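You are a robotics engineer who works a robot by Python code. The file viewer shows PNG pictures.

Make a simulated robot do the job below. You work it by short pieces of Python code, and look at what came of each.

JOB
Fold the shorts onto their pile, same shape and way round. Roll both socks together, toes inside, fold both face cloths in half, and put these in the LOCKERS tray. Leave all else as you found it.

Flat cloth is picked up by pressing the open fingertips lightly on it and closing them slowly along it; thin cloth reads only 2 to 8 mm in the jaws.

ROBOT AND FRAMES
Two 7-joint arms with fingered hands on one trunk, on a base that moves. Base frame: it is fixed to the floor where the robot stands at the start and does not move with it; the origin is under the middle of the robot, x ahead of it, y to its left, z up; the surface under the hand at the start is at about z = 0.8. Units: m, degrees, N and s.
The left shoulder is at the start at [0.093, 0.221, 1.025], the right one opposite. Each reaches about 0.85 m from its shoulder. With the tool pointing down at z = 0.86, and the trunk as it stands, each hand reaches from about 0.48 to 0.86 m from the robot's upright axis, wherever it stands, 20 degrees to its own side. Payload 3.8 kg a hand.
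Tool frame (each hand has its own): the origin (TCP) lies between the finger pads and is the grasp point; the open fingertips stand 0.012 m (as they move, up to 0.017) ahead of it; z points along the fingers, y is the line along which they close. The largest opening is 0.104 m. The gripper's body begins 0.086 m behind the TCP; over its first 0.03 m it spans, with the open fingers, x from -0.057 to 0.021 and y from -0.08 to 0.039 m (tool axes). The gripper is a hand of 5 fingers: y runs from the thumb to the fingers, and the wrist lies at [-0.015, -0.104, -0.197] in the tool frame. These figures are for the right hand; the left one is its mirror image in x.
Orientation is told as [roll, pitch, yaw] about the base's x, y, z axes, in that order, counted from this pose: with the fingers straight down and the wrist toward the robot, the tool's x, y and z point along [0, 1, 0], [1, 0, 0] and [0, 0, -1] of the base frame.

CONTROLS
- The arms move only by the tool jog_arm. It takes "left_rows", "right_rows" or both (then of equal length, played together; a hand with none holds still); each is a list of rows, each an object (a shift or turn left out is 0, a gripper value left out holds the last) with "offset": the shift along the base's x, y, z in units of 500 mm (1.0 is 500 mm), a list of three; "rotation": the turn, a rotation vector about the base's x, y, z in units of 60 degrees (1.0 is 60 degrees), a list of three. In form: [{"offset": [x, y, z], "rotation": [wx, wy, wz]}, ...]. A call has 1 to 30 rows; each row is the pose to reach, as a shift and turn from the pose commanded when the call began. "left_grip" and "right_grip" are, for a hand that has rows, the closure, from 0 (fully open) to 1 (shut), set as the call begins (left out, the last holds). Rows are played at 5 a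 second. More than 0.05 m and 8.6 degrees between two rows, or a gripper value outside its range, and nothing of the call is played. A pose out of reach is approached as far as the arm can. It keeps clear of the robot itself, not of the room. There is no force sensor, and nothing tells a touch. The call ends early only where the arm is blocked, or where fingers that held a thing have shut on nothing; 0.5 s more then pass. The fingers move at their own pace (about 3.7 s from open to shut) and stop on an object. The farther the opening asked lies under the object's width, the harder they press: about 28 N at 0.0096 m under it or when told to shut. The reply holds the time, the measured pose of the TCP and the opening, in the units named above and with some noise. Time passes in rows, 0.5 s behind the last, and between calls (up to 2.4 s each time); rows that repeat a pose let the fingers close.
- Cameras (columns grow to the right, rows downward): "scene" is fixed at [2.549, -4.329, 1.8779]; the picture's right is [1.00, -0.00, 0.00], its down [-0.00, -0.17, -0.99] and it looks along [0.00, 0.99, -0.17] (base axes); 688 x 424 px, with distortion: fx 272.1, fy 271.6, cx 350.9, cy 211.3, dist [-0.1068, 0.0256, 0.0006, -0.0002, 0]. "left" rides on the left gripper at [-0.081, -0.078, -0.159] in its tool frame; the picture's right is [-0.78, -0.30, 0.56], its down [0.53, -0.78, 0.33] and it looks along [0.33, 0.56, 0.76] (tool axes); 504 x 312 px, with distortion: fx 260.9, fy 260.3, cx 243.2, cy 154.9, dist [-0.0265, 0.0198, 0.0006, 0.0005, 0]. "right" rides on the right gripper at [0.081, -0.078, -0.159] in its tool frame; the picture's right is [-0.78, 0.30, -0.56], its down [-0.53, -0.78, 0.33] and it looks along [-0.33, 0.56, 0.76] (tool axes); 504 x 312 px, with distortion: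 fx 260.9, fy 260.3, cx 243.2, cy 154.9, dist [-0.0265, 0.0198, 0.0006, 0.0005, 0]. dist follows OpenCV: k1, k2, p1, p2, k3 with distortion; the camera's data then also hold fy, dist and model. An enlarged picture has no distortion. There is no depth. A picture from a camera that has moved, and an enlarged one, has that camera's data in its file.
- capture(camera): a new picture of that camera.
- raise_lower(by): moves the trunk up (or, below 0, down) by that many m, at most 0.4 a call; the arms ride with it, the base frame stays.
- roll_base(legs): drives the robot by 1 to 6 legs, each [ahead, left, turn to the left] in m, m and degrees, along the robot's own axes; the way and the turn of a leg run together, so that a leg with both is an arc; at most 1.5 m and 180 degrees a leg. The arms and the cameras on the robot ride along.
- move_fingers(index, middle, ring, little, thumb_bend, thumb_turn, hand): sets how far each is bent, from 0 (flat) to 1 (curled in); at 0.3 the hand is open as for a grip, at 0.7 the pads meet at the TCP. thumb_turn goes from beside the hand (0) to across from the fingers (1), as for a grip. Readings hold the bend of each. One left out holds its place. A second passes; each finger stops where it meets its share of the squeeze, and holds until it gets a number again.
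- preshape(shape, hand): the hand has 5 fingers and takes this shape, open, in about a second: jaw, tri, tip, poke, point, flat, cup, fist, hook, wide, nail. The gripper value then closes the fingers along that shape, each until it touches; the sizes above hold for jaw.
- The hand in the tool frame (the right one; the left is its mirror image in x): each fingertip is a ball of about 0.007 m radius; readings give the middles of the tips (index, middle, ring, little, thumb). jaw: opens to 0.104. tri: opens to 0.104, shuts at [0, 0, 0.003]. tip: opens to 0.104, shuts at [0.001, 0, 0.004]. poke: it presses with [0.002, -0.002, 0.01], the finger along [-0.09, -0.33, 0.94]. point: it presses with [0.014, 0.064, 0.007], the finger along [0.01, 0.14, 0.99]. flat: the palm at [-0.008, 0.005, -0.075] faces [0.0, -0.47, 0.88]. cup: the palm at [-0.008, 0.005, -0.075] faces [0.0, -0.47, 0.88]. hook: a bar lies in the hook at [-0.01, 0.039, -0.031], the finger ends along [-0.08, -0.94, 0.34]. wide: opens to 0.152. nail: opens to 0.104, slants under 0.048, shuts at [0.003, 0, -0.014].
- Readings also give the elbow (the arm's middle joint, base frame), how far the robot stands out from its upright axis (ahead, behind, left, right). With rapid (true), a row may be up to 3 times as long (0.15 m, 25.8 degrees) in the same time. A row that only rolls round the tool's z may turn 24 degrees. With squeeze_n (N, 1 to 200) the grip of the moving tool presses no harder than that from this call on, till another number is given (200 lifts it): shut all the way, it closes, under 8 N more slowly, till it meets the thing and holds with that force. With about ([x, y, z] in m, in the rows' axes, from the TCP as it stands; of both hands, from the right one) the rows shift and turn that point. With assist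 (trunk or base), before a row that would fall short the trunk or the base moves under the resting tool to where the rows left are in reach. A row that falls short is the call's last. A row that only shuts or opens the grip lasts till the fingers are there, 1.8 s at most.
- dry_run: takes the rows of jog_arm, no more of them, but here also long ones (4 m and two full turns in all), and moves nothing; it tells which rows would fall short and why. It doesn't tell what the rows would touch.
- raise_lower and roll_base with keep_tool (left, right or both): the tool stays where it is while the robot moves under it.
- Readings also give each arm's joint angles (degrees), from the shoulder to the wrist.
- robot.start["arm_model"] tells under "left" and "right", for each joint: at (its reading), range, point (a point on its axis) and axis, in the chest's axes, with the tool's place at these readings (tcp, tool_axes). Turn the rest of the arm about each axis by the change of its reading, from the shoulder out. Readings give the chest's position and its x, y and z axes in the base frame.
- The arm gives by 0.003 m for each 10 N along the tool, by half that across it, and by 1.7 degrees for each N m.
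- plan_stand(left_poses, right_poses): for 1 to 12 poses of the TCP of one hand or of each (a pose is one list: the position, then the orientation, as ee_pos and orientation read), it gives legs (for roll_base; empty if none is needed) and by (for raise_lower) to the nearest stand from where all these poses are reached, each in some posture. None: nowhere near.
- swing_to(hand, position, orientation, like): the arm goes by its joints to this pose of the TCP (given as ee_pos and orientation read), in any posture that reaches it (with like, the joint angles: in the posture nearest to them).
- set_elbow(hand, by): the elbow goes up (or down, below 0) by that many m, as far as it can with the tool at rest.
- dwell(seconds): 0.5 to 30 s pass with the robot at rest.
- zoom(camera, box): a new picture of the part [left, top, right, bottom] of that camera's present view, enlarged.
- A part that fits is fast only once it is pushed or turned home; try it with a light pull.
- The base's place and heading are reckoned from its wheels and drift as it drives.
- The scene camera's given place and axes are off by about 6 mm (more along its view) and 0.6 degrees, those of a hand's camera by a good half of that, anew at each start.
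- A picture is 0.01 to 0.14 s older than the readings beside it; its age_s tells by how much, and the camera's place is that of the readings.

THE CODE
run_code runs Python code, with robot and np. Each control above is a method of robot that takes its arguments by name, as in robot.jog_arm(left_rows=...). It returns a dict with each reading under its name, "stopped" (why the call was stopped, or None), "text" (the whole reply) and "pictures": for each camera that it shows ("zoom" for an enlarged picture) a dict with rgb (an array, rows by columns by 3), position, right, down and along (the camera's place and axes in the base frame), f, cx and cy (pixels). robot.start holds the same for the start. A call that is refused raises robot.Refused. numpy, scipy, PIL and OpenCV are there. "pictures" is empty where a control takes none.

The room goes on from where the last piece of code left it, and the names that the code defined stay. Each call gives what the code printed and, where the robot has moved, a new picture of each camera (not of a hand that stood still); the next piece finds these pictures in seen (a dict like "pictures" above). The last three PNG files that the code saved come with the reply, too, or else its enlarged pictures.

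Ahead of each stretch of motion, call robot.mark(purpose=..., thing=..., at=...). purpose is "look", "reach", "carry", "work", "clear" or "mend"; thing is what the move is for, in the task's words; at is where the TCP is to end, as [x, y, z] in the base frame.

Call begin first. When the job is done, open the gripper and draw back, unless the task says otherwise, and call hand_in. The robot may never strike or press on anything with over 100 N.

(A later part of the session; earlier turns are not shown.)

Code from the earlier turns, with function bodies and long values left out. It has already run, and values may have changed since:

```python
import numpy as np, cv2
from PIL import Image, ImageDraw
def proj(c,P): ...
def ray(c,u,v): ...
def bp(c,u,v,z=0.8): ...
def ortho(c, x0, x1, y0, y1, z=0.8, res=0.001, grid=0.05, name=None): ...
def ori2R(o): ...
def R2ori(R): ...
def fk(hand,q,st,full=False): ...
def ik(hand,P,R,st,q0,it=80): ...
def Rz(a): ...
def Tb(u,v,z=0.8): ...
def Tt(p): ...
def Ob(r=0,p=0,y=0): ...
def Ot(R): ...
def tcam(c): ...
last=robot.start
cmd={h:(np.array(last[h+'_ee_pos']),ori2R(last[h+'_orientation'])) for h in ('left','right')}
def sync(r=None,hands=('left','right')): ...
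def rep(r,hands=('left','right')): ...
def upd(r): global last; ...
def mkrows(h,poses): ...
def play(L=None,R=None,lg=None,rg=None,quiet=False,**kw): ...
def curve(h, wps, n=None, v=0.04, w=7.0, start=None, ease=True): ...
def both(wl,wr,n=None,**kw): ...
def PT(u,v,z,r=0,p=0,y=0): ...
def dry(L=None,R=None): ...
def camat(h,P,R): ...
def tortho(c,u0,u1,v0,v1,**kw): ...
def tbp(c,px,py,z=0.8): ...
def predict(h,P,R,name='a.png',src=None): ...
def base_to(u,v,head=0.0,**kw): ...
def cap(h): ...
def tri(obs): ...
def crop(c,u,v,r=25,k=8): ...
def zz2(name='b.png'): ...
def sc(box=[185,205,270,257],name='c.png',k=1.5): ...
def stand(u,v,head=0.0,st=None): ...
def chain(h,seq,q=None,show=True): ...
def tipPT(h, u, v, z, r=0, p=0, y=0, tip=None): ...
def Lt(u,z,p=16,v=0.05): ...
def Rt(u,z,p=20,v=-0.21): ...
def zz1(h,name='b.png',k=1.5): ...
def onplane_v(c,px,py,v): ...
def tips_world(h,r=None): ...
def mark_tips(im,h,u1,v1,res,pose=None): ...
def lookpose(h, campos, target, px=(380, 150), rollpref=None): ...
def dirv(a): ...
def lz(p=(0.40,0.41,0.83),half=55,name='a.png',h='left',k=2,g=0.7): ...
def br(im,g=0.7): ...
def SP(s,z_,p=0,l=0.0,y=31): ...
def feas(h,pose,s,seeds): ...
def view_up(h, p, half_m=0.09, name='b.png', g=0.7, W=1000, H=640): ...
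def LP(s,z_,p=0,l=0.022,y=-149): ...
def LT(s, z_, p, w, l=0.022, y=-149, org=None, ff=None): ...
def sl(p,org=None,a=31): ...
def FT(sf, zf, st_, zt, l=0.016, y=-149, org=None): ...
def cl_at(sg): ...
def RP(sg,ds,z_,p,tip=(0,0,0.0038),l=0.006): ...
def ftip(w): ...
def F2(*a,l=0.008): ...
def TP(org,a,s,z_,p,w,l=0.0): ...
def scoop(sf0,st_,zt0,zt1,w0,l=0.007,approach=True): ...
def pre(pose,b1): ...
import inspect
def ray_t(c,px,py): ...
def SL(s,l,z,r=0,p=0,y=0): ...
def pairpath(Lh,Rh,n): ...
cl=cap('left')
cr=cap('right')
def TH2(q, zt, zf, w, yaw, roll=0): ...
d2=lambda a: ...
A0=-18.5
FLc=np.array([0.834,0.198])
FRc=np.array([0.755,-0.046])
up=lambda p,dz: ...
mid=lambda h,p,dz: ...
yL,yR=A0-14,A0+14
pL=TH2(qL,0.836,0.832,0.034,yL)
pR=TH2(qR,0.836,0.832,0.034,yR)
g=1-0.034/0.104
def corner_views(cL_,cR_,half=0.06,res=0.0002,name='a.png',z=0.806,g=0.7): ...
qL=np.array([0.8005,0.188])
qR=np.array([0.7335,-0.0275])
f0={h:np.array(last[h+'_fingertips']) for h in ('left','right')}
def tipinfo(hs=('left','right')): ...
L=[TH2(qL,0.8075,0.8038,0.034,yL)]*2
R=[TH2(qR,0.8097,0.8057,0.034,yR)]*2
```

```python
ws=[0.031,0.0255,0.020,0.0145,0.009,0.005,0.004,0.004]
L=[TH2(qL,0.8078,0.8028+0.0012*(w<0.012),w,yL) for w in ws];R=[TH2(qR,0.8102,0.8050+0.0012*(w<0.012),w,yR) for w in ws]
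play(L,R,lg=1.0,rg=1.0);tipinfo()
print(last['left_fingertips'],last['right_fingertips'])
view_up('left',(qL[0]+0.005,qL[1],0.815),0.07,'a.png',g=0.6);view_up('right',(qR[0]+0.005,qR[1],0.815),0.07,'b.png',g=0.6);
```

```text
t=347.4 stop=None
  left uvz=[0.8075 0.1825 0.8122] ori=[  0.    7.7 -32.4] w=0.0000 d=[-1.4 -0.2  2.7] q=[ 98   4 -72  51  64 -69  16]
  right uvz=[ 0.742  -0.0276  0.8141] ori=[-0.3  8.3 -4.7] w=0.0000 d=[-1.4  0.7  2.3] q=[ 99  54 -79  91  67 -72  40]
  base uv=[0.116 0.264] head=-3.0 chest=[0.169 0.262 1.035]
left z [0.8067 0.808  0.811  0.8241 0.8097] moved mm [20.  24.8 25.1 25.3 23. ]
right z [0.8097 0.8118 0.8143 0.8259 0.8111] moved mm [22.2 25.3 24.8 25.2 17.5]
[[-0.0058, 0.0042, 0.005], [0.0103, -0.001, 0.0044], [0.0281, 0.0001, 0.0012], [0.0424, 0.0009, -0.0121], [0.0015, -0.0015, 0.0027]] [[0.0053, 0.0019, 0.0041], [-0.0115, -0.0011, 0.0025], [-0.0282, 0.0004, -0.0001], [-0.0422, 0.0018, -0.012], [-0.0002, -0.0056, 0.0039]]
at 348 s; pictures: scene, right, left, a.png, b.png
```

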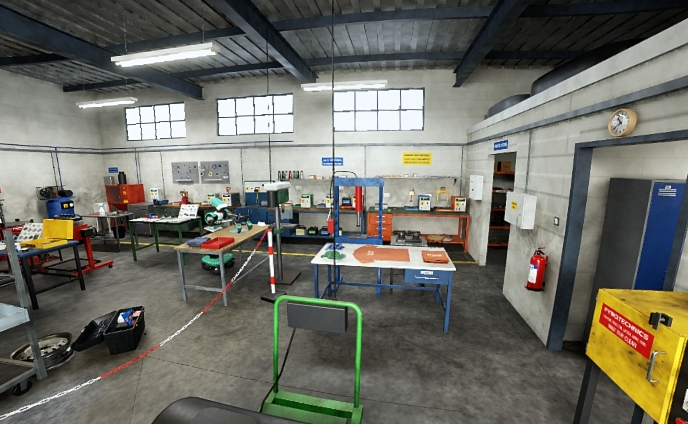

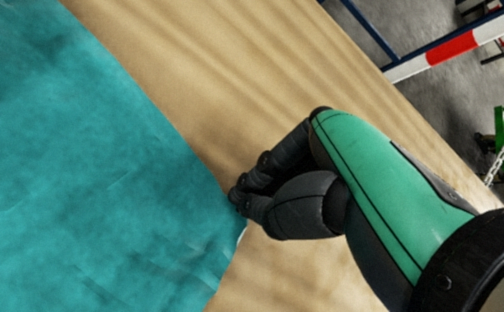

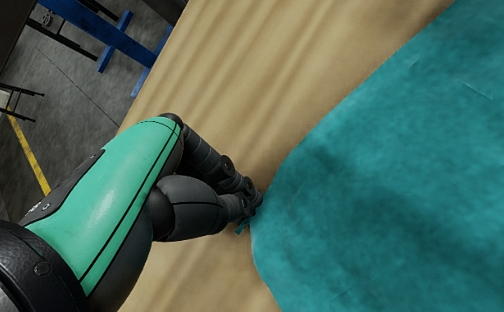

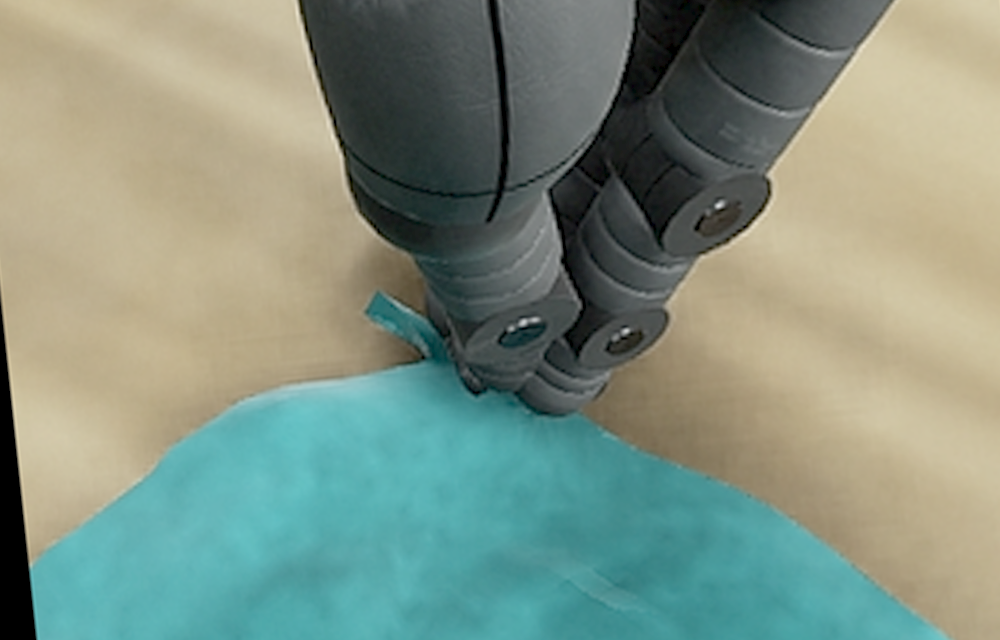

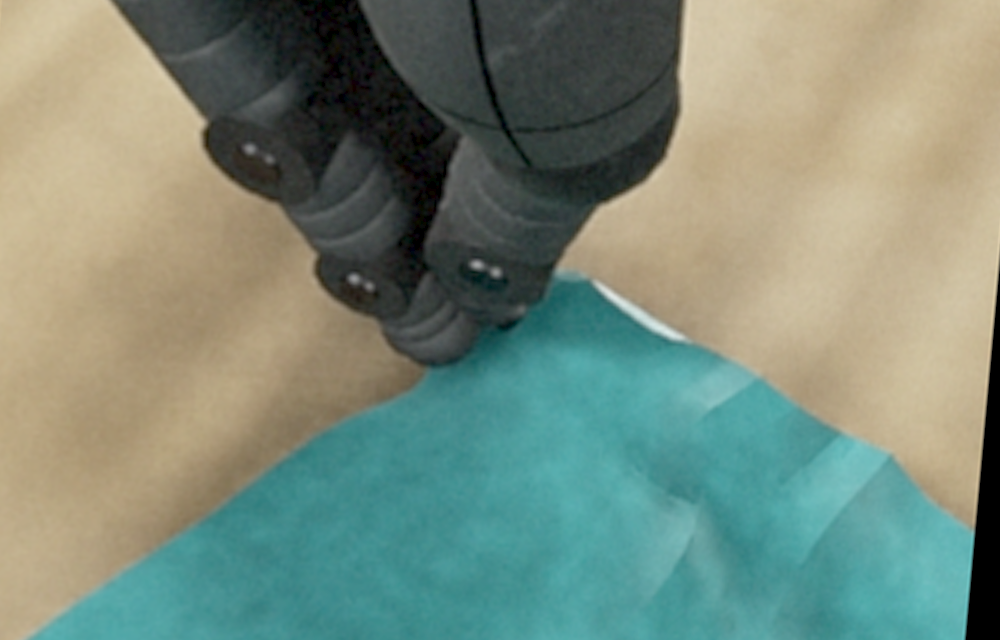

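```python
Cc=np.array([0.655,0.117])
def SC(s,l,z,r=0,p=0,y=0):
    q=Cc+s*d2(A0)+l*d2(A0+90);return PT(q[0],q[1],z,r,p,y+A0)
cor={'FL':(0.825,0.2),'FR':(0.745,-0.05),'NL':(0.555,0.285),'NR':(0.485,0.035)}
for s,z,p,y in [(0,0.92,0,14),(0,0.92,10,14),(-0.02,0.93,10,14),(0,0.94,15,14),(0,0.92,15,0)]:
    for h,sg in (('left',1),('right',-1)):
        pose=SC(s,0.115*sg,z,0,p,-sg*y);c=camat(h,*pose) if len(inspect.signature(camat).parameters)>2 else camat(h,pose)
        print(s,z,p,y,h,{k:tuple(np.round(proj(c,Tb(*v,0.806))).astype(int)) for k,v in cor.items()})
```

```text
code126:10: RuntimeWarning: invalid value encountered in cast
  print(s,z,p,y,h,{k:tuple(np.round(proj(c,Tb(*v,0.806))).astype(int)) for k,v in cor.items()})
0 0.92 0 14 left {'FL': (np.int64(236), np.int64(155)), 'FR': (np.int64(379), np.int64(3)), 'NL': (np.int64(419), np.int64(393)), 'NR': (np.int64(-9223372036854775808), np.int64(-9223372036854775808))}
0 0.92 0 14 right {'FL': (np.int64(104), np.int64(3)), 'FR': (np.int64(250), np.int64(153)), 'NL': (np.int64(-9223372036854775808), np.int64(-9223372036854775808)), 'NR': (np.int64(87), np.int64(377))}
0 0.92 10 14 left {'FL': (np.int64(222), np.int64(139)), 'FR': (np.int64(366), np.int64(-27)), 'NL': (np.int64(402), np.int64(348)), 'NR': (np.int64(-9223372036854775808), np.int64(-9223372036854775808))}
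0 0.92 10 14 right {'FL': (np.int64(117), np.int64(-27)), 'FR': (np.int64(264), np.int64(137)), 'NL': (np.int64(-9223372036854775808), np.int64(-9223372036854775808)), 'NR': (np.int64(101), np.int64(337))}
-0.02 0.93 10 14 left {'FL': (np.int64(219), np.int64(132)), 'FR': (np.int64(354), np.int64(-26)), 'NL': (np.int64(383), np.int64(321)), 'NR': (np.int64(677), np.int64(93))}
-0.02 0.93 10 14 right {'FL': (np.int64(129), np.int64(-26)), 'FR': (np.int64(267), np.int64(130)), 'NL': (np.int64(-215), np.int64(110)), 'NR': (np.int64(118), np.int64(311))}
0 0.94 15 14 left {'FL': (np.int64(223), np.int64(134)), 'FR': (np.int64(361), np.int64(-30)), 'NL': (np.int64(393), np.int64(319)), 'NR': (np.int64(678), np.int64(105))}
0 0.94 15 14 right {'FL': (np.int64(122), np.int64(-30)), 'FR': (np.int64(264), np.int64(132)), 'NL': (np.int64(-213), np.int64(122)), 'NR': (np.int64(107), np.int64(311))}
0 0.92 15 0 left {'FL': (np.int64(231), np.int64(113)), 'FR': (np.int64(431), np.int64(-45)), 'NL': (np.int64(358), np.int64(342)), 'NR': (np.int64(-9223372036854775808), np.int64(-9223372036854775808))}
0 0.92 15 0 right {'FL': (np.int64(51), np.int64(-44)), 'FR': (np.int64(255), np.int64(111)), 'NL': (np.int64(-9223372036854775808), np.int64(-9223372036854775808)), 'NR': (np.int64(140), np.int64(330))}
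at 348 s; pictures: none, as the robot has not moved
```

```python
robot.mark(purpose='mend',thing='teal face cloth',at=SC(-0.045,0.115,0.94)[0].tolist())
WL=[up(cmd['left'],0.012),up(cmd['left'],0.025)];WR=[up(cmd['right'],0.012),up(cmd['right'],0.025)]
L,R=both(WL,WR,n=4,ease=False)
L+=curve('left',[SC(0.07,0.11,0.905,0,9,-14),SC(-0.045,0.115,0.94,0,10,-14)],n=9,start=L[-1])
R+=curve('right',[SC(0.07,-0.11,0.905,0,9,14),SC(-0.045,-0.115,0.94,0,10,14)],n=9,start=R[-1])
dry(L,R)
g=1-0.050/0.104
play(L,R,lg=g,rg=g)
def two_orthos(u0,u1,v0,v1,res=0.0006,z=0.806,name='a.png'):
    global cl,cr
    cl=cap('left');cr=cap('right')
    a=np.array(tortho(cl,u0,u1,v0,v1,z=z,res=res,name=None));b=np.array(tortho(cr,u0,u1,v0,v1,z=z,res=res,name=None))
    Image.fromarray(br(np.hstack([a,b]),0.7)).save(name)
two_orthos(0.45,0.87,-0.09,0.33)
```

```text
every row is in reach
left fingertips at the last pose, as now bent (base frame): [[0.672, 0.141, 0.936], [0.681, 0.158, 0.937], [0.693, 0.17, 0.939], [0.706, 0.179, 0.952], [0.676, 0.149, 0.937]]
right fingertips at the last pose, as now bent (base frame): [[0.575, -0.051, 0.936], [0.567, -0.069, 0.938], [0.566, -0.085, 0.94], [0.567, -0.099, 0.952], [0.572, -0.059, 0.938]]
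t=350.8 stop=None
  left uvz=[0.6481 0.2412 0.9408] ori=[  0.1   9.8 -32.7] w=0.0498 d=[-0.7  0.8  0.8] q=[105  28 -66 101  74 -92  39]
  right uvz=[0.5746 0.0226 0.9404] ori=[-0.1  9.8 -4.7] w=0.0498 d=[-1.2  0.4  0.4] q=[111  69 -70 126  82 -94  57]
  base uv=[0.116 0.264] head=-3.0 chest=[0.169 0.262 1.035]
at 351 s; pictures: scene, right, left, a.png
```

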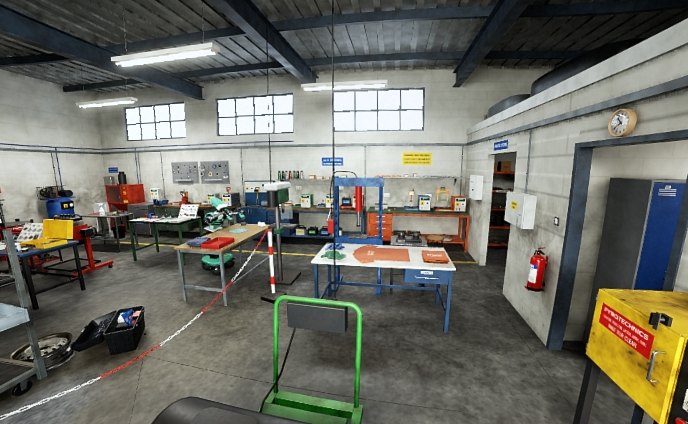

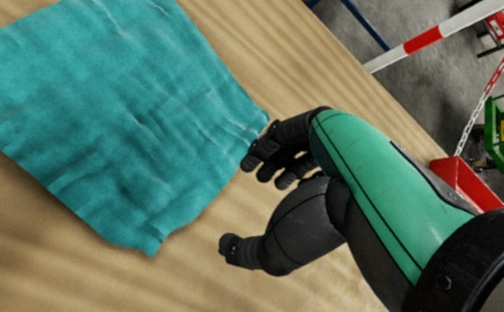

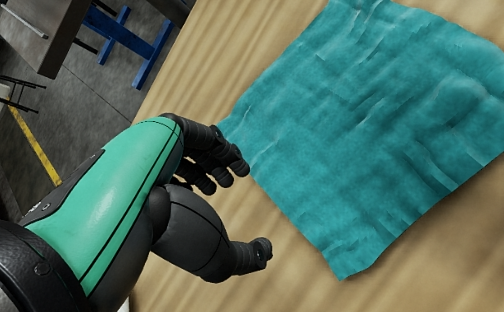

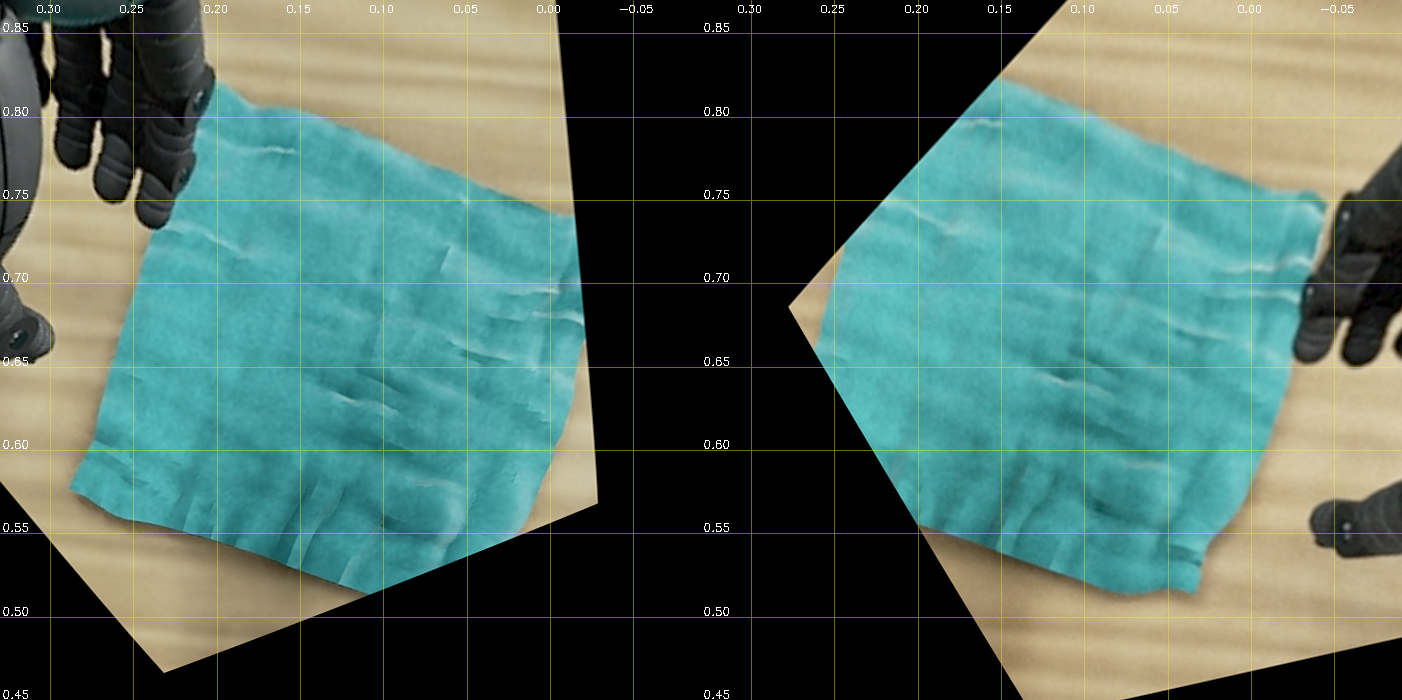

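```python
def TC(q,zt,zf,w,yaw,roll=0):
    # TCP over q, thumb tip at height zt, finger tips at zf
    p=np.degrees(np.arcsin(np.clip((zt-zf-0.0013)/(w+0.0146),-0.6,0.6)))
    return tipPT('x',q[0],q[1],(zt+zf)/2,roll,p,yaw,tip=(0,0,0.00365))
def zo(h,c0,half=0.06,res=0.0003,z=0.805):
    v=view_up(h,(c0[0],c0[1],z),half*1.8,None,g=1.0,W=900,H=900)
    c=tcam(v);uu,vv=np.meshgrid(c0[0]+half-np.arange(int(2*half/res))*res,c0[1]+half-np.arange(int(2*half/res))*res,indexing='ij')
    uv=proj(c,np.stack([uu,vv,np.full_like(uu,z)],-1)).astype(np.float32)
    return cv2.remap(v['rgb'],uv[...,0],uv[...,1],cv2.INTER_LINEAR)
mL=np.array([0.691,0.220]);mR=np.array([0.631,0.018])
o1={'left':zo('left',mL+[0,-0.02],z=0.803),'right':zo('right',mR+[0,0.02],z=0.805)}
A0=-17.5;yL,yR=A0-10,A0+10
pL=TC(mL,0.835,0.8345,0.05,yL);pR=TC(mR,0.835,0.8345,0.05,yR)
L,R=both([mid('left',pL,0.0),pL],[mid('right',pR,0.0),pR],v=0.025)
dry(L,R)
robot.mark(purpose='reach',thing='teal face cloth',at=TC(mL,0.807,0.806,0.05,yL)[0].tolist())
play(L,R)
o2={'left':zo('left',mL+[0,-0.02],z=0.803),'right':zo('right',mR+[0,0.02],z=0.805)}
def ce(im):
    g=im[...,1].astype(np.float32);g=cv2.GaussianBlur(g,(0,0),2)/(cv2.GaussianBlur(g,(0,0),25)+1);return np.clip(128+(g-1)*700,0,255).astype(np.uint8)
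im=np.vstack([np.hstack([ce(o1['left']),ce(o1['right'])]),np.hstack([ce(o2['left']),ce(o2['right'])])]);im=np.dstack([im]*3)
for x in (200,600): cv2.line(im,(x,0),(x,800),(255,0,0),1)
for y in (200,600): cv2.line(im,(0,y),(800,y),(255,0,0),1)
Image.fromarray(im).save('a.png')
```

```text
every row is in reach
left fingertips at the last pose, as now bent (base frame): [[0.737, 0.099, 0.835], [0.747, 0.112, 0.835], [0.756, 0.126, 0.839], [0.767, 0.137, 0.851], [0.687, 0.141, 0.835]]
right fingertips at the last pose, as now bent (base frame): [[0.659, -0.072, 0.835], [0.654, -0.089, 0.835], [0.651, -0.105, 0.839], [0.649, -0.12, 0.851], [0.595, -0.061, 0.835]]
t=352.6 stop=None
  left uvz=[0.6897 0.2199 0.8388] ori=[ -0.1  -1.  -27.8] w=0.0498 d=[-1.3 -0.1  0.4] q=[ 94  30 -74 104  54 -76  48]
  right uvz=[0.6306 0.0179 0.8386] ori=[ 0.  -0.5 -7.3] w=0.0498 d=[-0.3 -0.1  0.2] q=[ 98  70 -78 128  56 -77  64]
  base uv=[0.116 0.264] head=-3.0 chest=[0.169 0.262 1.035]
at 353 s; pictures: scene, right, left, a.png
```

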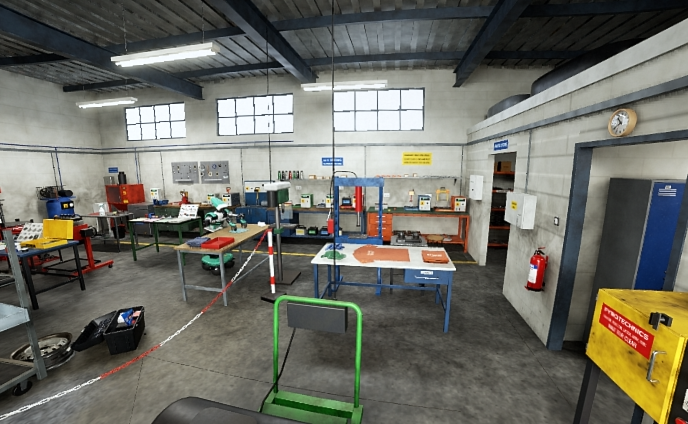

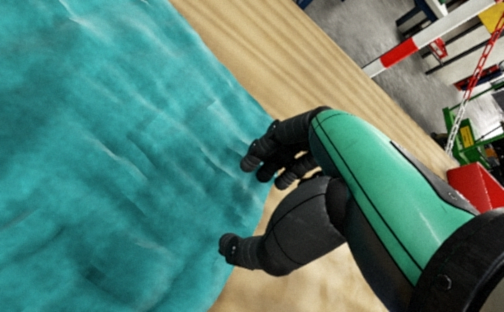

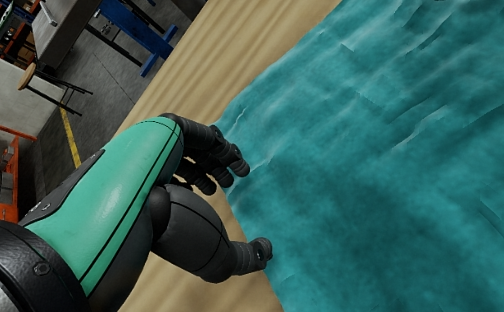

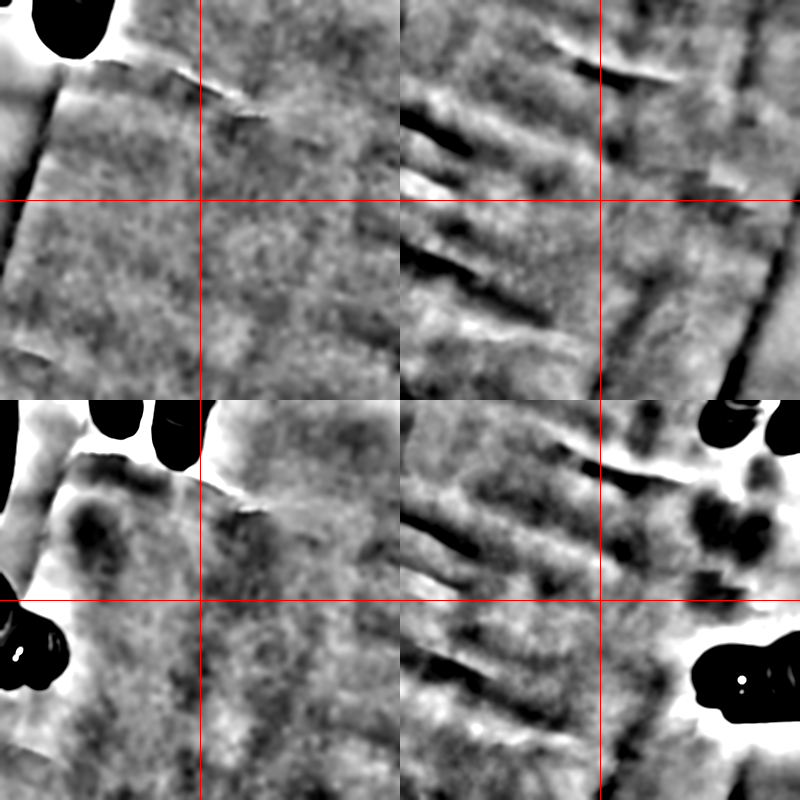

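```python
ims=[]
for h in ('left','right'):
    v=view_up(h,tuple(Tt(np.array(last[h+'_ee_pos']))),0.05,None,g=0.55,W=640,H=640)
    im=v['rgb'].copy()
    for p in tips_world(h):
        uv=proj(v,p);rr=v['f']*0.007/np.linalg.norm(p-v['position']);cv2.circle(im,(int(uv[0]),int(uv[1])),int(rr),(255,0,0),1)
    ims.append(im)
Image.fromarray(np.hstack(ims)).save('a.png')
```

```text
at 353 s; pictures: a.png
```

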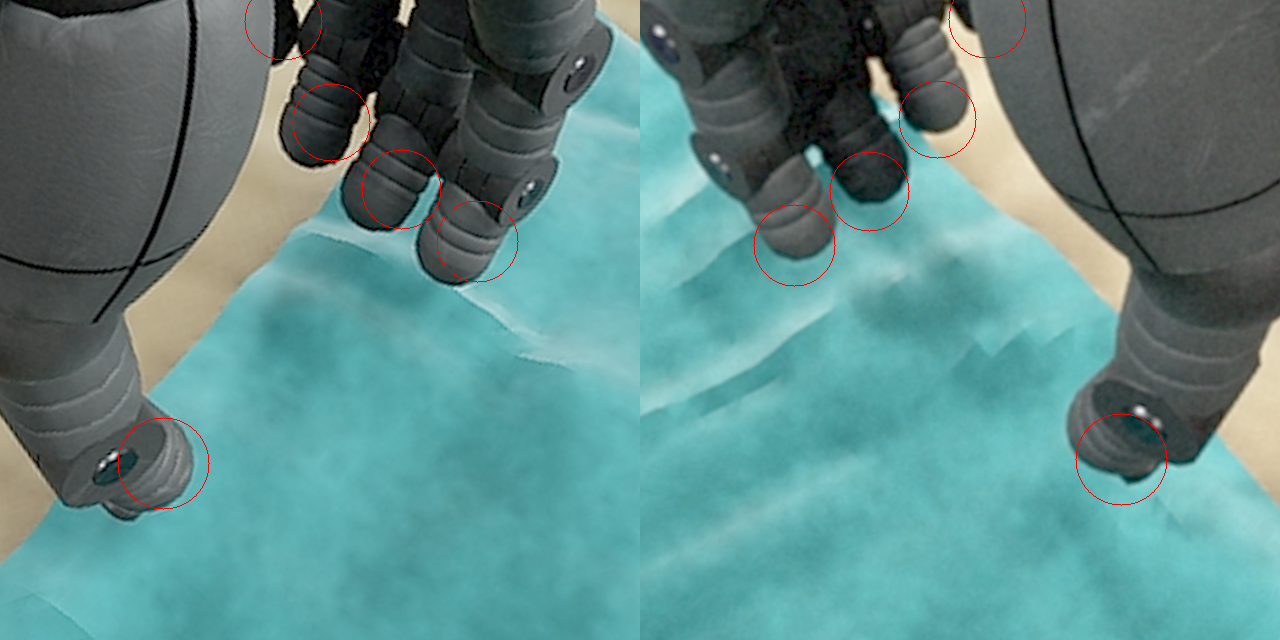

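```python
CB={'left':np.array([0.001,-0.003]),'right':np.array([-0.003,0.004])}
mL=np.array([0.6945,0.223]);mR=np.array([0.627,0.014])
L,R=both([TC(mL,0.816,0.8155,0.05,yL),TC(mL,0.8065,0.806,0.05,yL)],[TC(mR,0.818,0.8175,0.05,yR),TC(mR,0.8093,0.8088,0.05,yR)],n=5)
f0={h:np.array(last[h+'_fingertips']) for h in ('left','right')}
play(L,R);tipinfo()
```

```text
t=353.9 stop=None
  left uvz=[0.6939 0.2231 0.8124] ori=[ -0.1  -1.1 -27.8] w=0.0498 d=[-0.6  0.1  2.5] q=[ 91  30 -75 103  51 -73  47]
  right uvz=[0.6258 0.0143 0.8148] ori=[ 0.  -0.6 -7.4] w=0.0498 d=[-1.2  0.3  2.1] q=[ 98  71 -83 128  53 -74  66]
  base uv=[0.116 0.264] head=-3.0 chest=[0.169 0.262 1.034]
left z [0.8094 0.8088 0.8137 0.8255 0.8085] moved mm [0. 0. 0. 0. 0.]
right z [0.8112 0.8107 0.8156 0.827  0.8113] moved mm [0. 0. 0. 0. 0.]
at 354 s; pictures: scene, right, left
```

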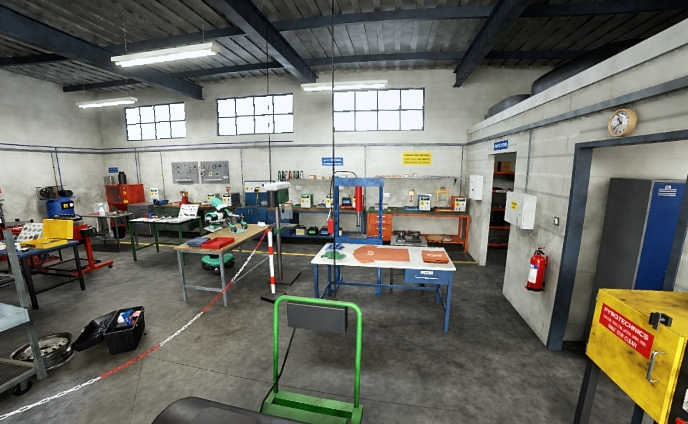

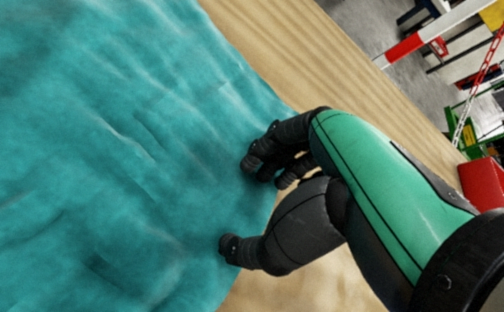

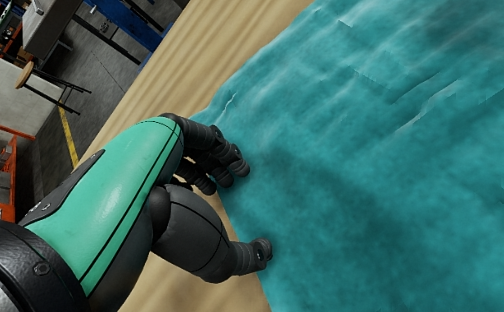

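```python
ws=[0.05,0.045,0.039,0.034,0.028,0.024,0.022]
L=[TC(mL,0.8062,0.8047,w,yL) for w in ws];R=[TC(mR,0.8087,0.8077,w,yR) for w in ws]
g=1-0.022/0.104
play(L,R,lg=g,rg=g);tipinfo()
print(last['left_fingertips'],last['right_fingertips'])
def both_views(half=0.08,name='a.png',g=0.6,dz=0.0):
    ims=[view_up(h,tuple(Tt(np.array(last[h+'_ee_pos']))+[0,0,dz]),half,None,g=g,W=680,H=640)['rgb'] for h in ('left','right')]
    Image.fromarray(np.hstack(ims)).save(name)
both_views()
z=sc([222,213,257,240],'c.png',1.3)
```

```text
t=355.7 stop=None
  left uvz=[0.6938 0.2226 0.8116] ori=[ -0.2  -0.2 -27.8] w=0.0125 d=[-0.7 -0.4  2.5] q=[ 92  30 -75 103  52 -73  47]
  right uvz=[0.626  0.014  0.8148] ori=[-0.  -0.7 -7.4] w=0.0148 d=[-0.9 -0.   3. ] q=[ 98  71 -82 129  53 -74  66]
  base uv=[0.116 0.264] head=-3.1 chest=[0.169 0.262 1.034]
left z [0.8086 0.8092 0.8112 0.8226 0.8107] moved mm [20.8 19.3 23.2 24.7 24.5]
right z [0.8128 0.8121 0.8142 0.8272 0.8132] moved mm [20.4 19.8 23.1 25.7 20.9]
[[-0.0066, 0.0107, 0.0031], [0.0113, 0.0125, 0.0024], [0.0281, 0.0083, 0.0003], [0.042, 0.0103, -0.0111], [-0.0003, -0.0086, 0.0009]] [[0.0061, 0.0119, 0.0021], [-0.0111, 0.0126, 0.0029], [-0.0275, 0.0096, 0.0007], [-0.0428, 0.01, -0.0123], [0.0009, -0.0122, 0.0015]]
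at 356 s; pictures: scene, right, left, a.png, c.png
```

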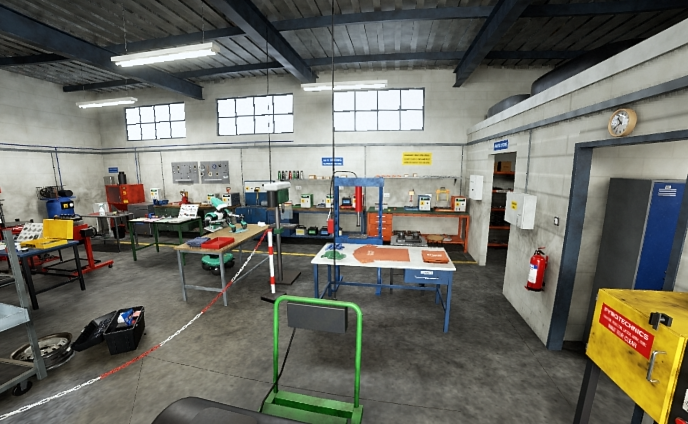

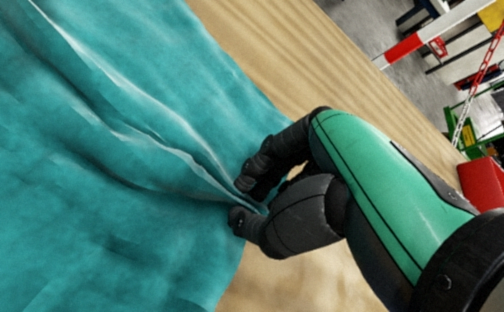

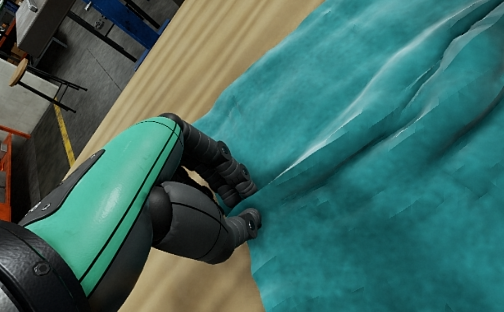

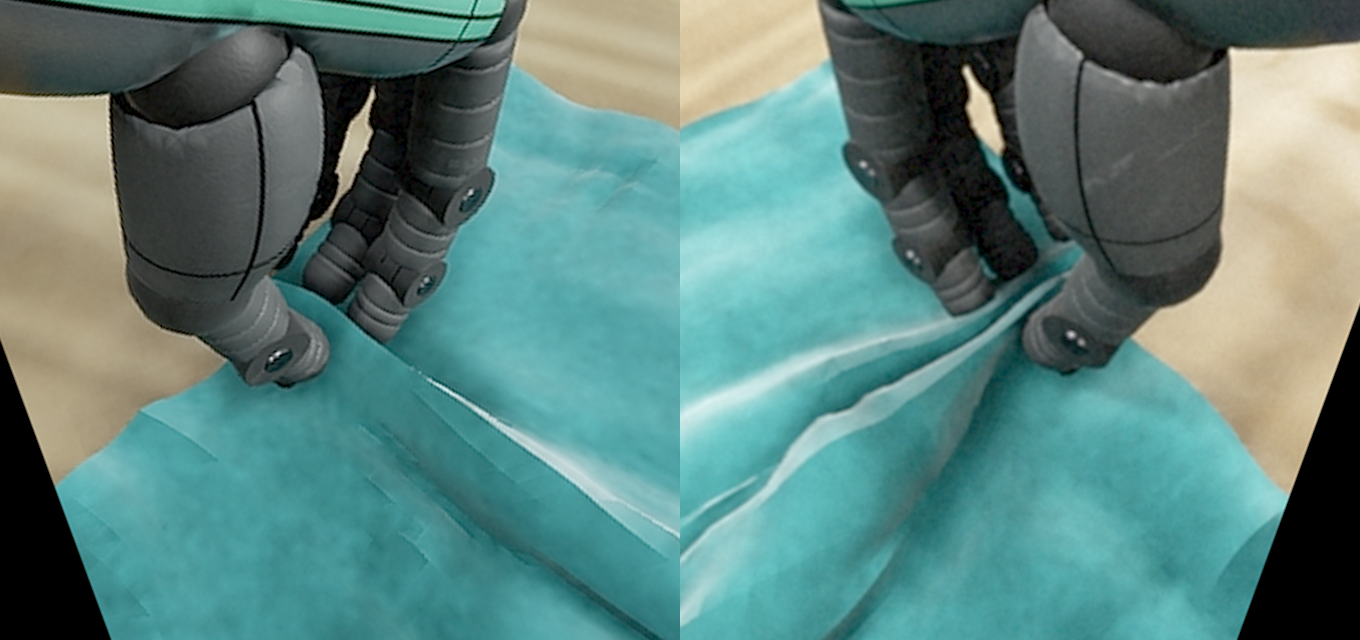

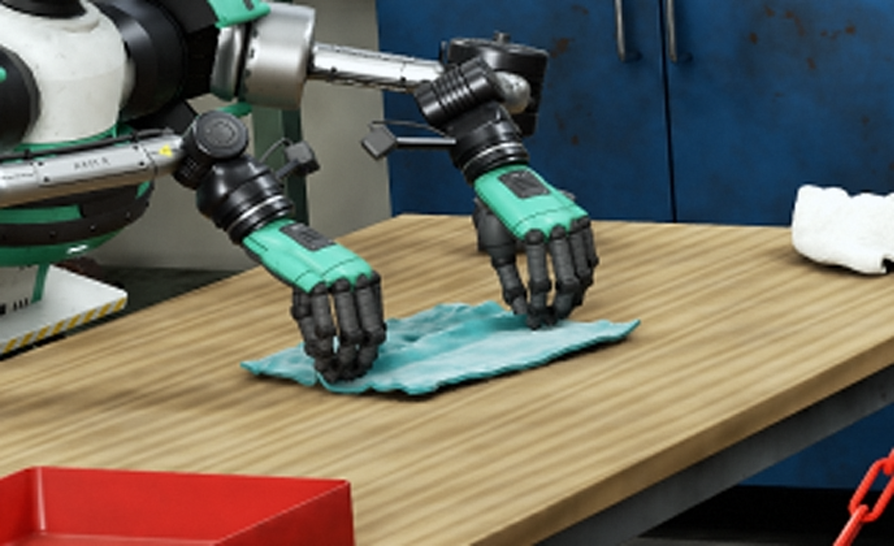

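```python
L=[TC(mL,0.8062+0.0004*i,0.8047+0.0004*i,0.02,yL) for i in range(5)];R=[TC(mR,0.8085+0.0004*i,0.8075+0.0004*i,0.02,yR) for i in range(5)]
play(L,R,lg=1.0,rg=1.0)
print(last['left_fingertips'],last['right_fingertips'])
robot.mark(purpose='work',thing='teal face cloth',at=Tb(mL[0],mL[1],0.85).tolist())
L,R=both([PT(mL[0],mL[1],0.85,0,0,yL)],[PT(mR[0],mR[1],0.853,0,0,yR)],n=4)
play(L,R)
print(last['left_fingertips'],last['right_fingertips'])
both_views()
z=sc([222,213,257,240],'c.png',1.3)
```

```text
t=357.6 stop=None
  left uvz=[0.693  0.2231 0.8127] ori=[ -0.3   0.  -27.9] w=0.0008 d=[-1.5  0.1  2. ] q=[ 92  30 -75 103  52 -74  47]
  right uvz=[0.6261 0.0147 0.8159] ori=[ 0.1 -0.7 -7.4] w=0.0049 d=[-0.9  0.7  2.7] q=[ 98  71 -82 129  53 -74  66]
  base uv=[0.116 0.264] head=-3.1 chest=[0.169 0.262 1.034]
[[-0.0091, 0.008, 0.0034], [0.0117, 0.0038, 0.0013], [0.0277, 0.0021, 0.0009], [0.0421, 0.0044, -0.0128], [-0.0021, -0.0043, 0.0012]] [[0.0083, 0.0086, 0.004], [-0.0109, 0.0098, 0.0044], [-0.0275, 0.0041, -0.0006], [-0.0431, 0.006, -0.0125], [-0.0002, -0.0079, 0.0007]]
t=359.0 stop=None
  left uvz=[0.6937 0.2226 0.851 ] ori=[  0.    0.1 -27.4] w=0.0000 d=[-0.8 -0.4  1. ] q=[ 96  29 -73 102  56 -77  46]
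  right uvz=[0.626  0.0152 0.8537] ori=[ 0.1 -0.1 -7.4] w=0.0004 d=[-1.   1.2  0.7] q=[102  71 -79 128  59 -78  63]
  base uv=[0.116 0.264] head=-3.0 chest=[0.17  0.262 1.035]
[[-0.0078, 0.0091, 0.0054], [0.0111, 0.005, 0.0031], [0.0282, 0.001, 0.0007], [0.0436, 0.0021, -0.0114], [-0.002, -0.0037, 0.0011]] [[0.004, 0.0084, 0.0057], [-0.0119, 0.0104, 0.005], [-0.0269, 0.0011, 0.0], [-0.0433, 0.0026, -0.0113], [-0.0027, -0.0085, 0.0018]]
at 359 s; pictures: scene, right, left, a.png, c.png
```

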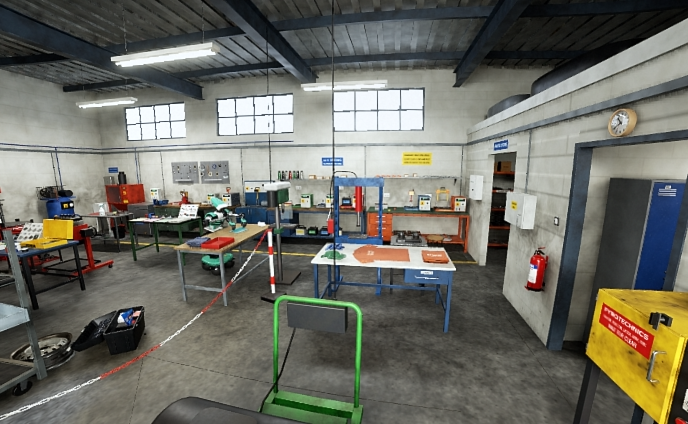

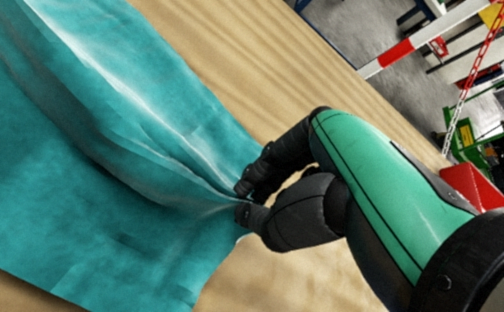

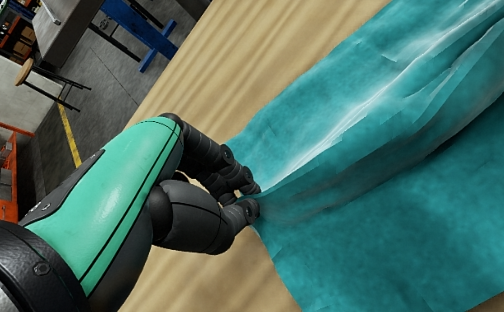

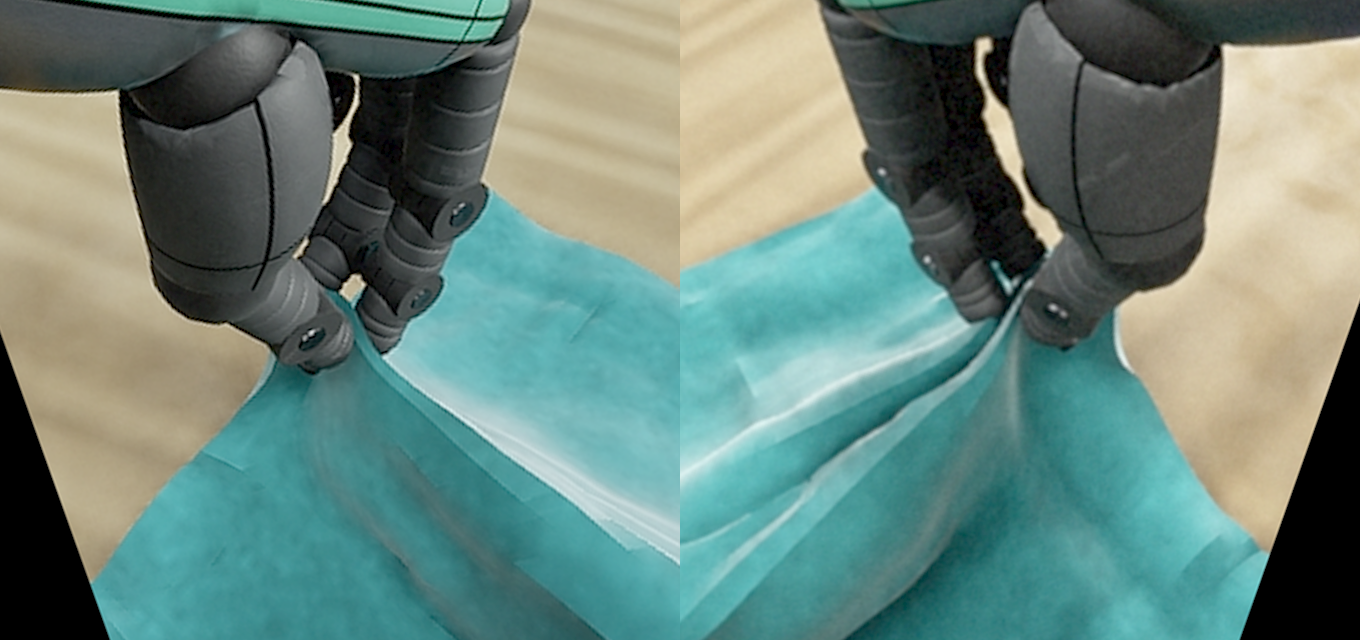

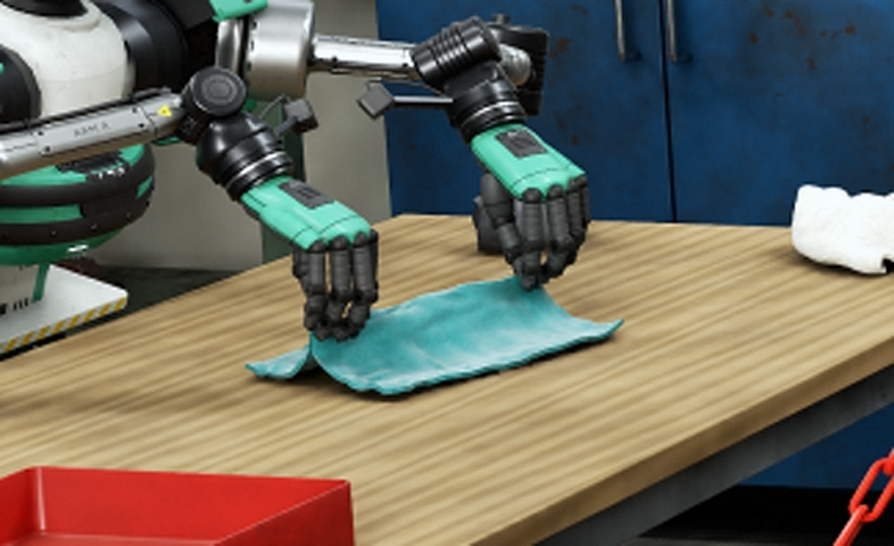

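```python
sep=np.linalg.norm(mL-mR);print(sep)
def PAIR(c,a,z,p=0,toe=10,sep=0.219):
    q1=np.array(c)+sep/2*d2(a+90);q2=np.array(c)-sep/2*d2(a+90)
    return PT(q1[0],q1[1],z,0,p,a-toe),PT(q2[0],q2[1],z+0.0025,0,p,a+toe)
W=[PAIR((0.655,0.11),-18.5,0.91),PAIR((0.60,0.04),-24,0.965,2)]
L,R=both([w[0] for w in W],[w[1] for w in W],v=0.02)
W2=[PAIR((0.625,0.029),-24,0.925,4),PAIR((0.685,0.002),-24,0.865,10),PAIR((0.725,-0.016),-24,0.826,16)]
L2=curve('left',[w[0] for w in W2],n=10,start=L[-1]);R2=curve('right',[w[1] for w in W2],n=10,start=R[-1])
dry(L+L2,R+R2)
```

```text
0.21962980216719222
left hand would fall short: row 20 (row 20: joint 2 at its end (1 is at the shoulder); short by 0.007 m and 1.0 degrees; the last pose is in reach with the trunk moved by -0.05 m; with assist the robot looks for a place from which the rows are in reach)
left fingertips at the last pose, as now bent (base frame): [[0.773, -0.034, 0.819], [0.783, -0.018, 0.822], [0.792, -0.003, 0.825], [0.807, 0.004, 0.837], [0.769, -0.023, 0.826]]
right fingertips at the last pose, as now bent (base frame): [[0.665, -0.208, 0.821], [0.66, -0.223, 0.821], [0.647, -0.234, 0.828], [0.646, -0.251, 0.839], [0.648, -0.209, 0.829]]
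at 359 s; pictures: scene
```

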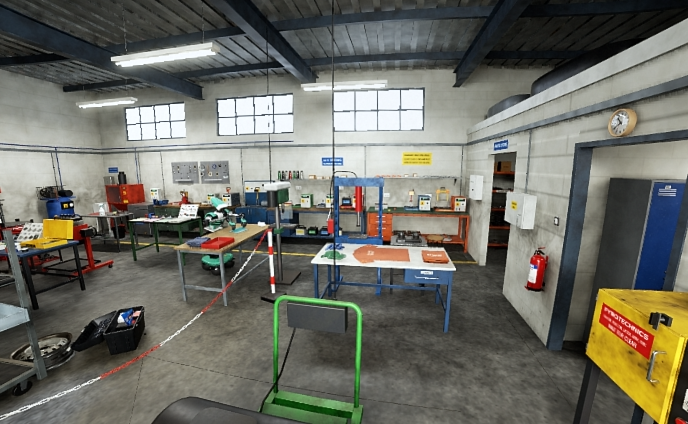

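```python
W=[PAIR((0.668,0.10),-19,0.915,-3),PAIR((0.712,0.005),-23.5,0.962,-8)]
L,R=both([w[0] for w in W],[w[1] for w in W],v=0.02)
W2=[PAIR((0.685,0.017),-23.5,0.925,-10),PAIR((0.63,0.041),-23.5,0.865,-14),PAIR((0.592,0.057),-23.5,0.826,-18)]
L2=curve('left',[w[0] for w in W2],n=10,start=L[-1]);R2=curve('right',[w[1] for w in W2],n=10,start=R[-1])
t=robot.dry_run(left_rows=mkrows('left',L+L2),right_rows=mkrows('right',R+R2))['text'];print(t)
if 'every row is in reach' in t:
    robot.mark(purpose='work',thing='teal face cloth',at=L[-1][0].tolist())
    play(L,R)
    print(last['left_fingertips'],last['right_fingertips'])
    z=sc([226,208,261,240],'c.png',1.5)
```

```text
right hand would fall short: row 18, 19, 20, 21 (row 18: joint 4 at its end (1 is at the shoulder); short by 0.005 m and 0.0 degrees; the last pose is in reach with the trunk moved by 0.1 m; with assist the robot looks for a place from which the rows are in reach)
left fingertips at the last pose, as now bent (base frame): [[0.653, 0.055, 0.824], [0.662, 0.072, 0.825], [0.67, 0.088, 0.826], [0.679, 0.101, 0.839], [0.648, 0.068, 0.825]]
right fingertips at the last pose, as now bent (base frame): [[0.547, -0.119, 0.827], [0.542, -0.134, 0.827], [0.527, -0.144, 0.829], [0.519, -0.158, 0.841], [0.528, -0.119, 0.824]]
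at 359 s; pictures: scene
```

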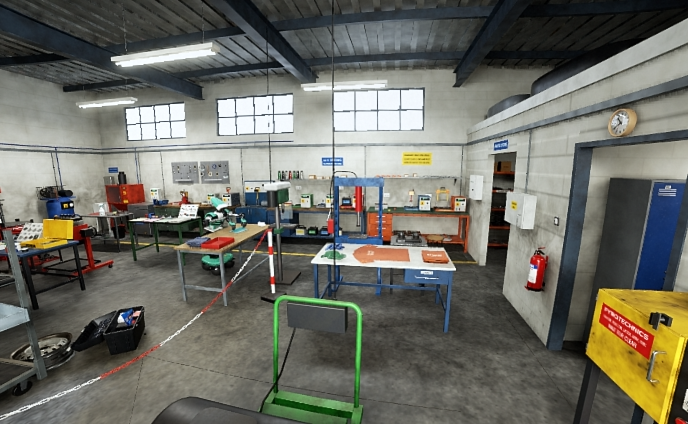

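```python
W=[PAIR((0.675,0.098),-19,0.915,-3),PAIR((0.748,0.0),-22,0.962,-10)]
L,R=both([w[0] for w in W],[w[1] for w in W],v=0.02)
W2=[PAIR((0.725,0.009),-22,0.925,-10),PAIR((0.678,0.028),-22,0.865,-10),PAIR((0.642,0.043),-22,0.826,-9)]
L2=curve('left',[w[0] for w in W2],n=10,start=L[-1]);R2=curve('right',[w[1] for w in W2],n=10,start=R[-1])
t=robot.dry_run(left_rows=mkrows('left',L+L2),right_rows=mkrows('right',R+R2))['text'];print(t)
if 'every row is in reach' in t:
    robot.mark(purpose='work',thing='teal face cloth',at=L[-1][0].tolist())
    play(L,R)
    print(last['left_fingertips'],last['right_fingertips'])
    z=sc([226,208,261,240],'c.png',1.5)
```

```text
every row is in reach
left fingertips at the last pose, as now bent (base frame): [[0.698, 0.036, 0.823], [0.707, 0.053, 0.824], [0.715, 0.069, 0.826], [0.724, 0.081, 0.839], [0.692, 0.049, 0.825]]
right fingertips at the last pose, as now bent (base frame): [[0.596, -0.141, 0.825], [0.592, -0.156, 0.825], [0.578, -0.167, 0.829], [0.572, -0.182, 0.841], [0.578, -0.141, 0.826]]
t=362.1 stop=None
  left uvz=[0.7884 0.1017 0.9622] ori=[  0.1 -10.1 -32.2] w=0.0000 d=[-0.6  0.2  0.2] q=[108   3 -69  64  57 -68  31]
  right uvz=[ 0.7064 -0.1012  0.9645] ori=[ -0.2  -9.9 -11.9] w=0.0000 d=[-0.6  0.3  0. ] q=[110  72 -74 108  64 -74  45]
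  base uv=[0.116 0.264] head=-3.0 chest=[0.17  0.262 1.034]
[[-0.0078, 0.0092, 0.0052], [0.0111, 0.005, 0.0031], [0.0283, 0.0003, 0.0014], [0.0428, 0.0021, -0.0123], [-0.002, -0.0037, 0.0011]] [[0.0084, 0.0085, 0.005], [-0.0107, 0.01, 0.0054], [-0.0269, 0.0011, 0.0], [-0.0433, 0.0026, -0.0113], [-0.0019, -0.008, 0.0014]]
at 362 s; pictures: scene, right, left, c.png
```

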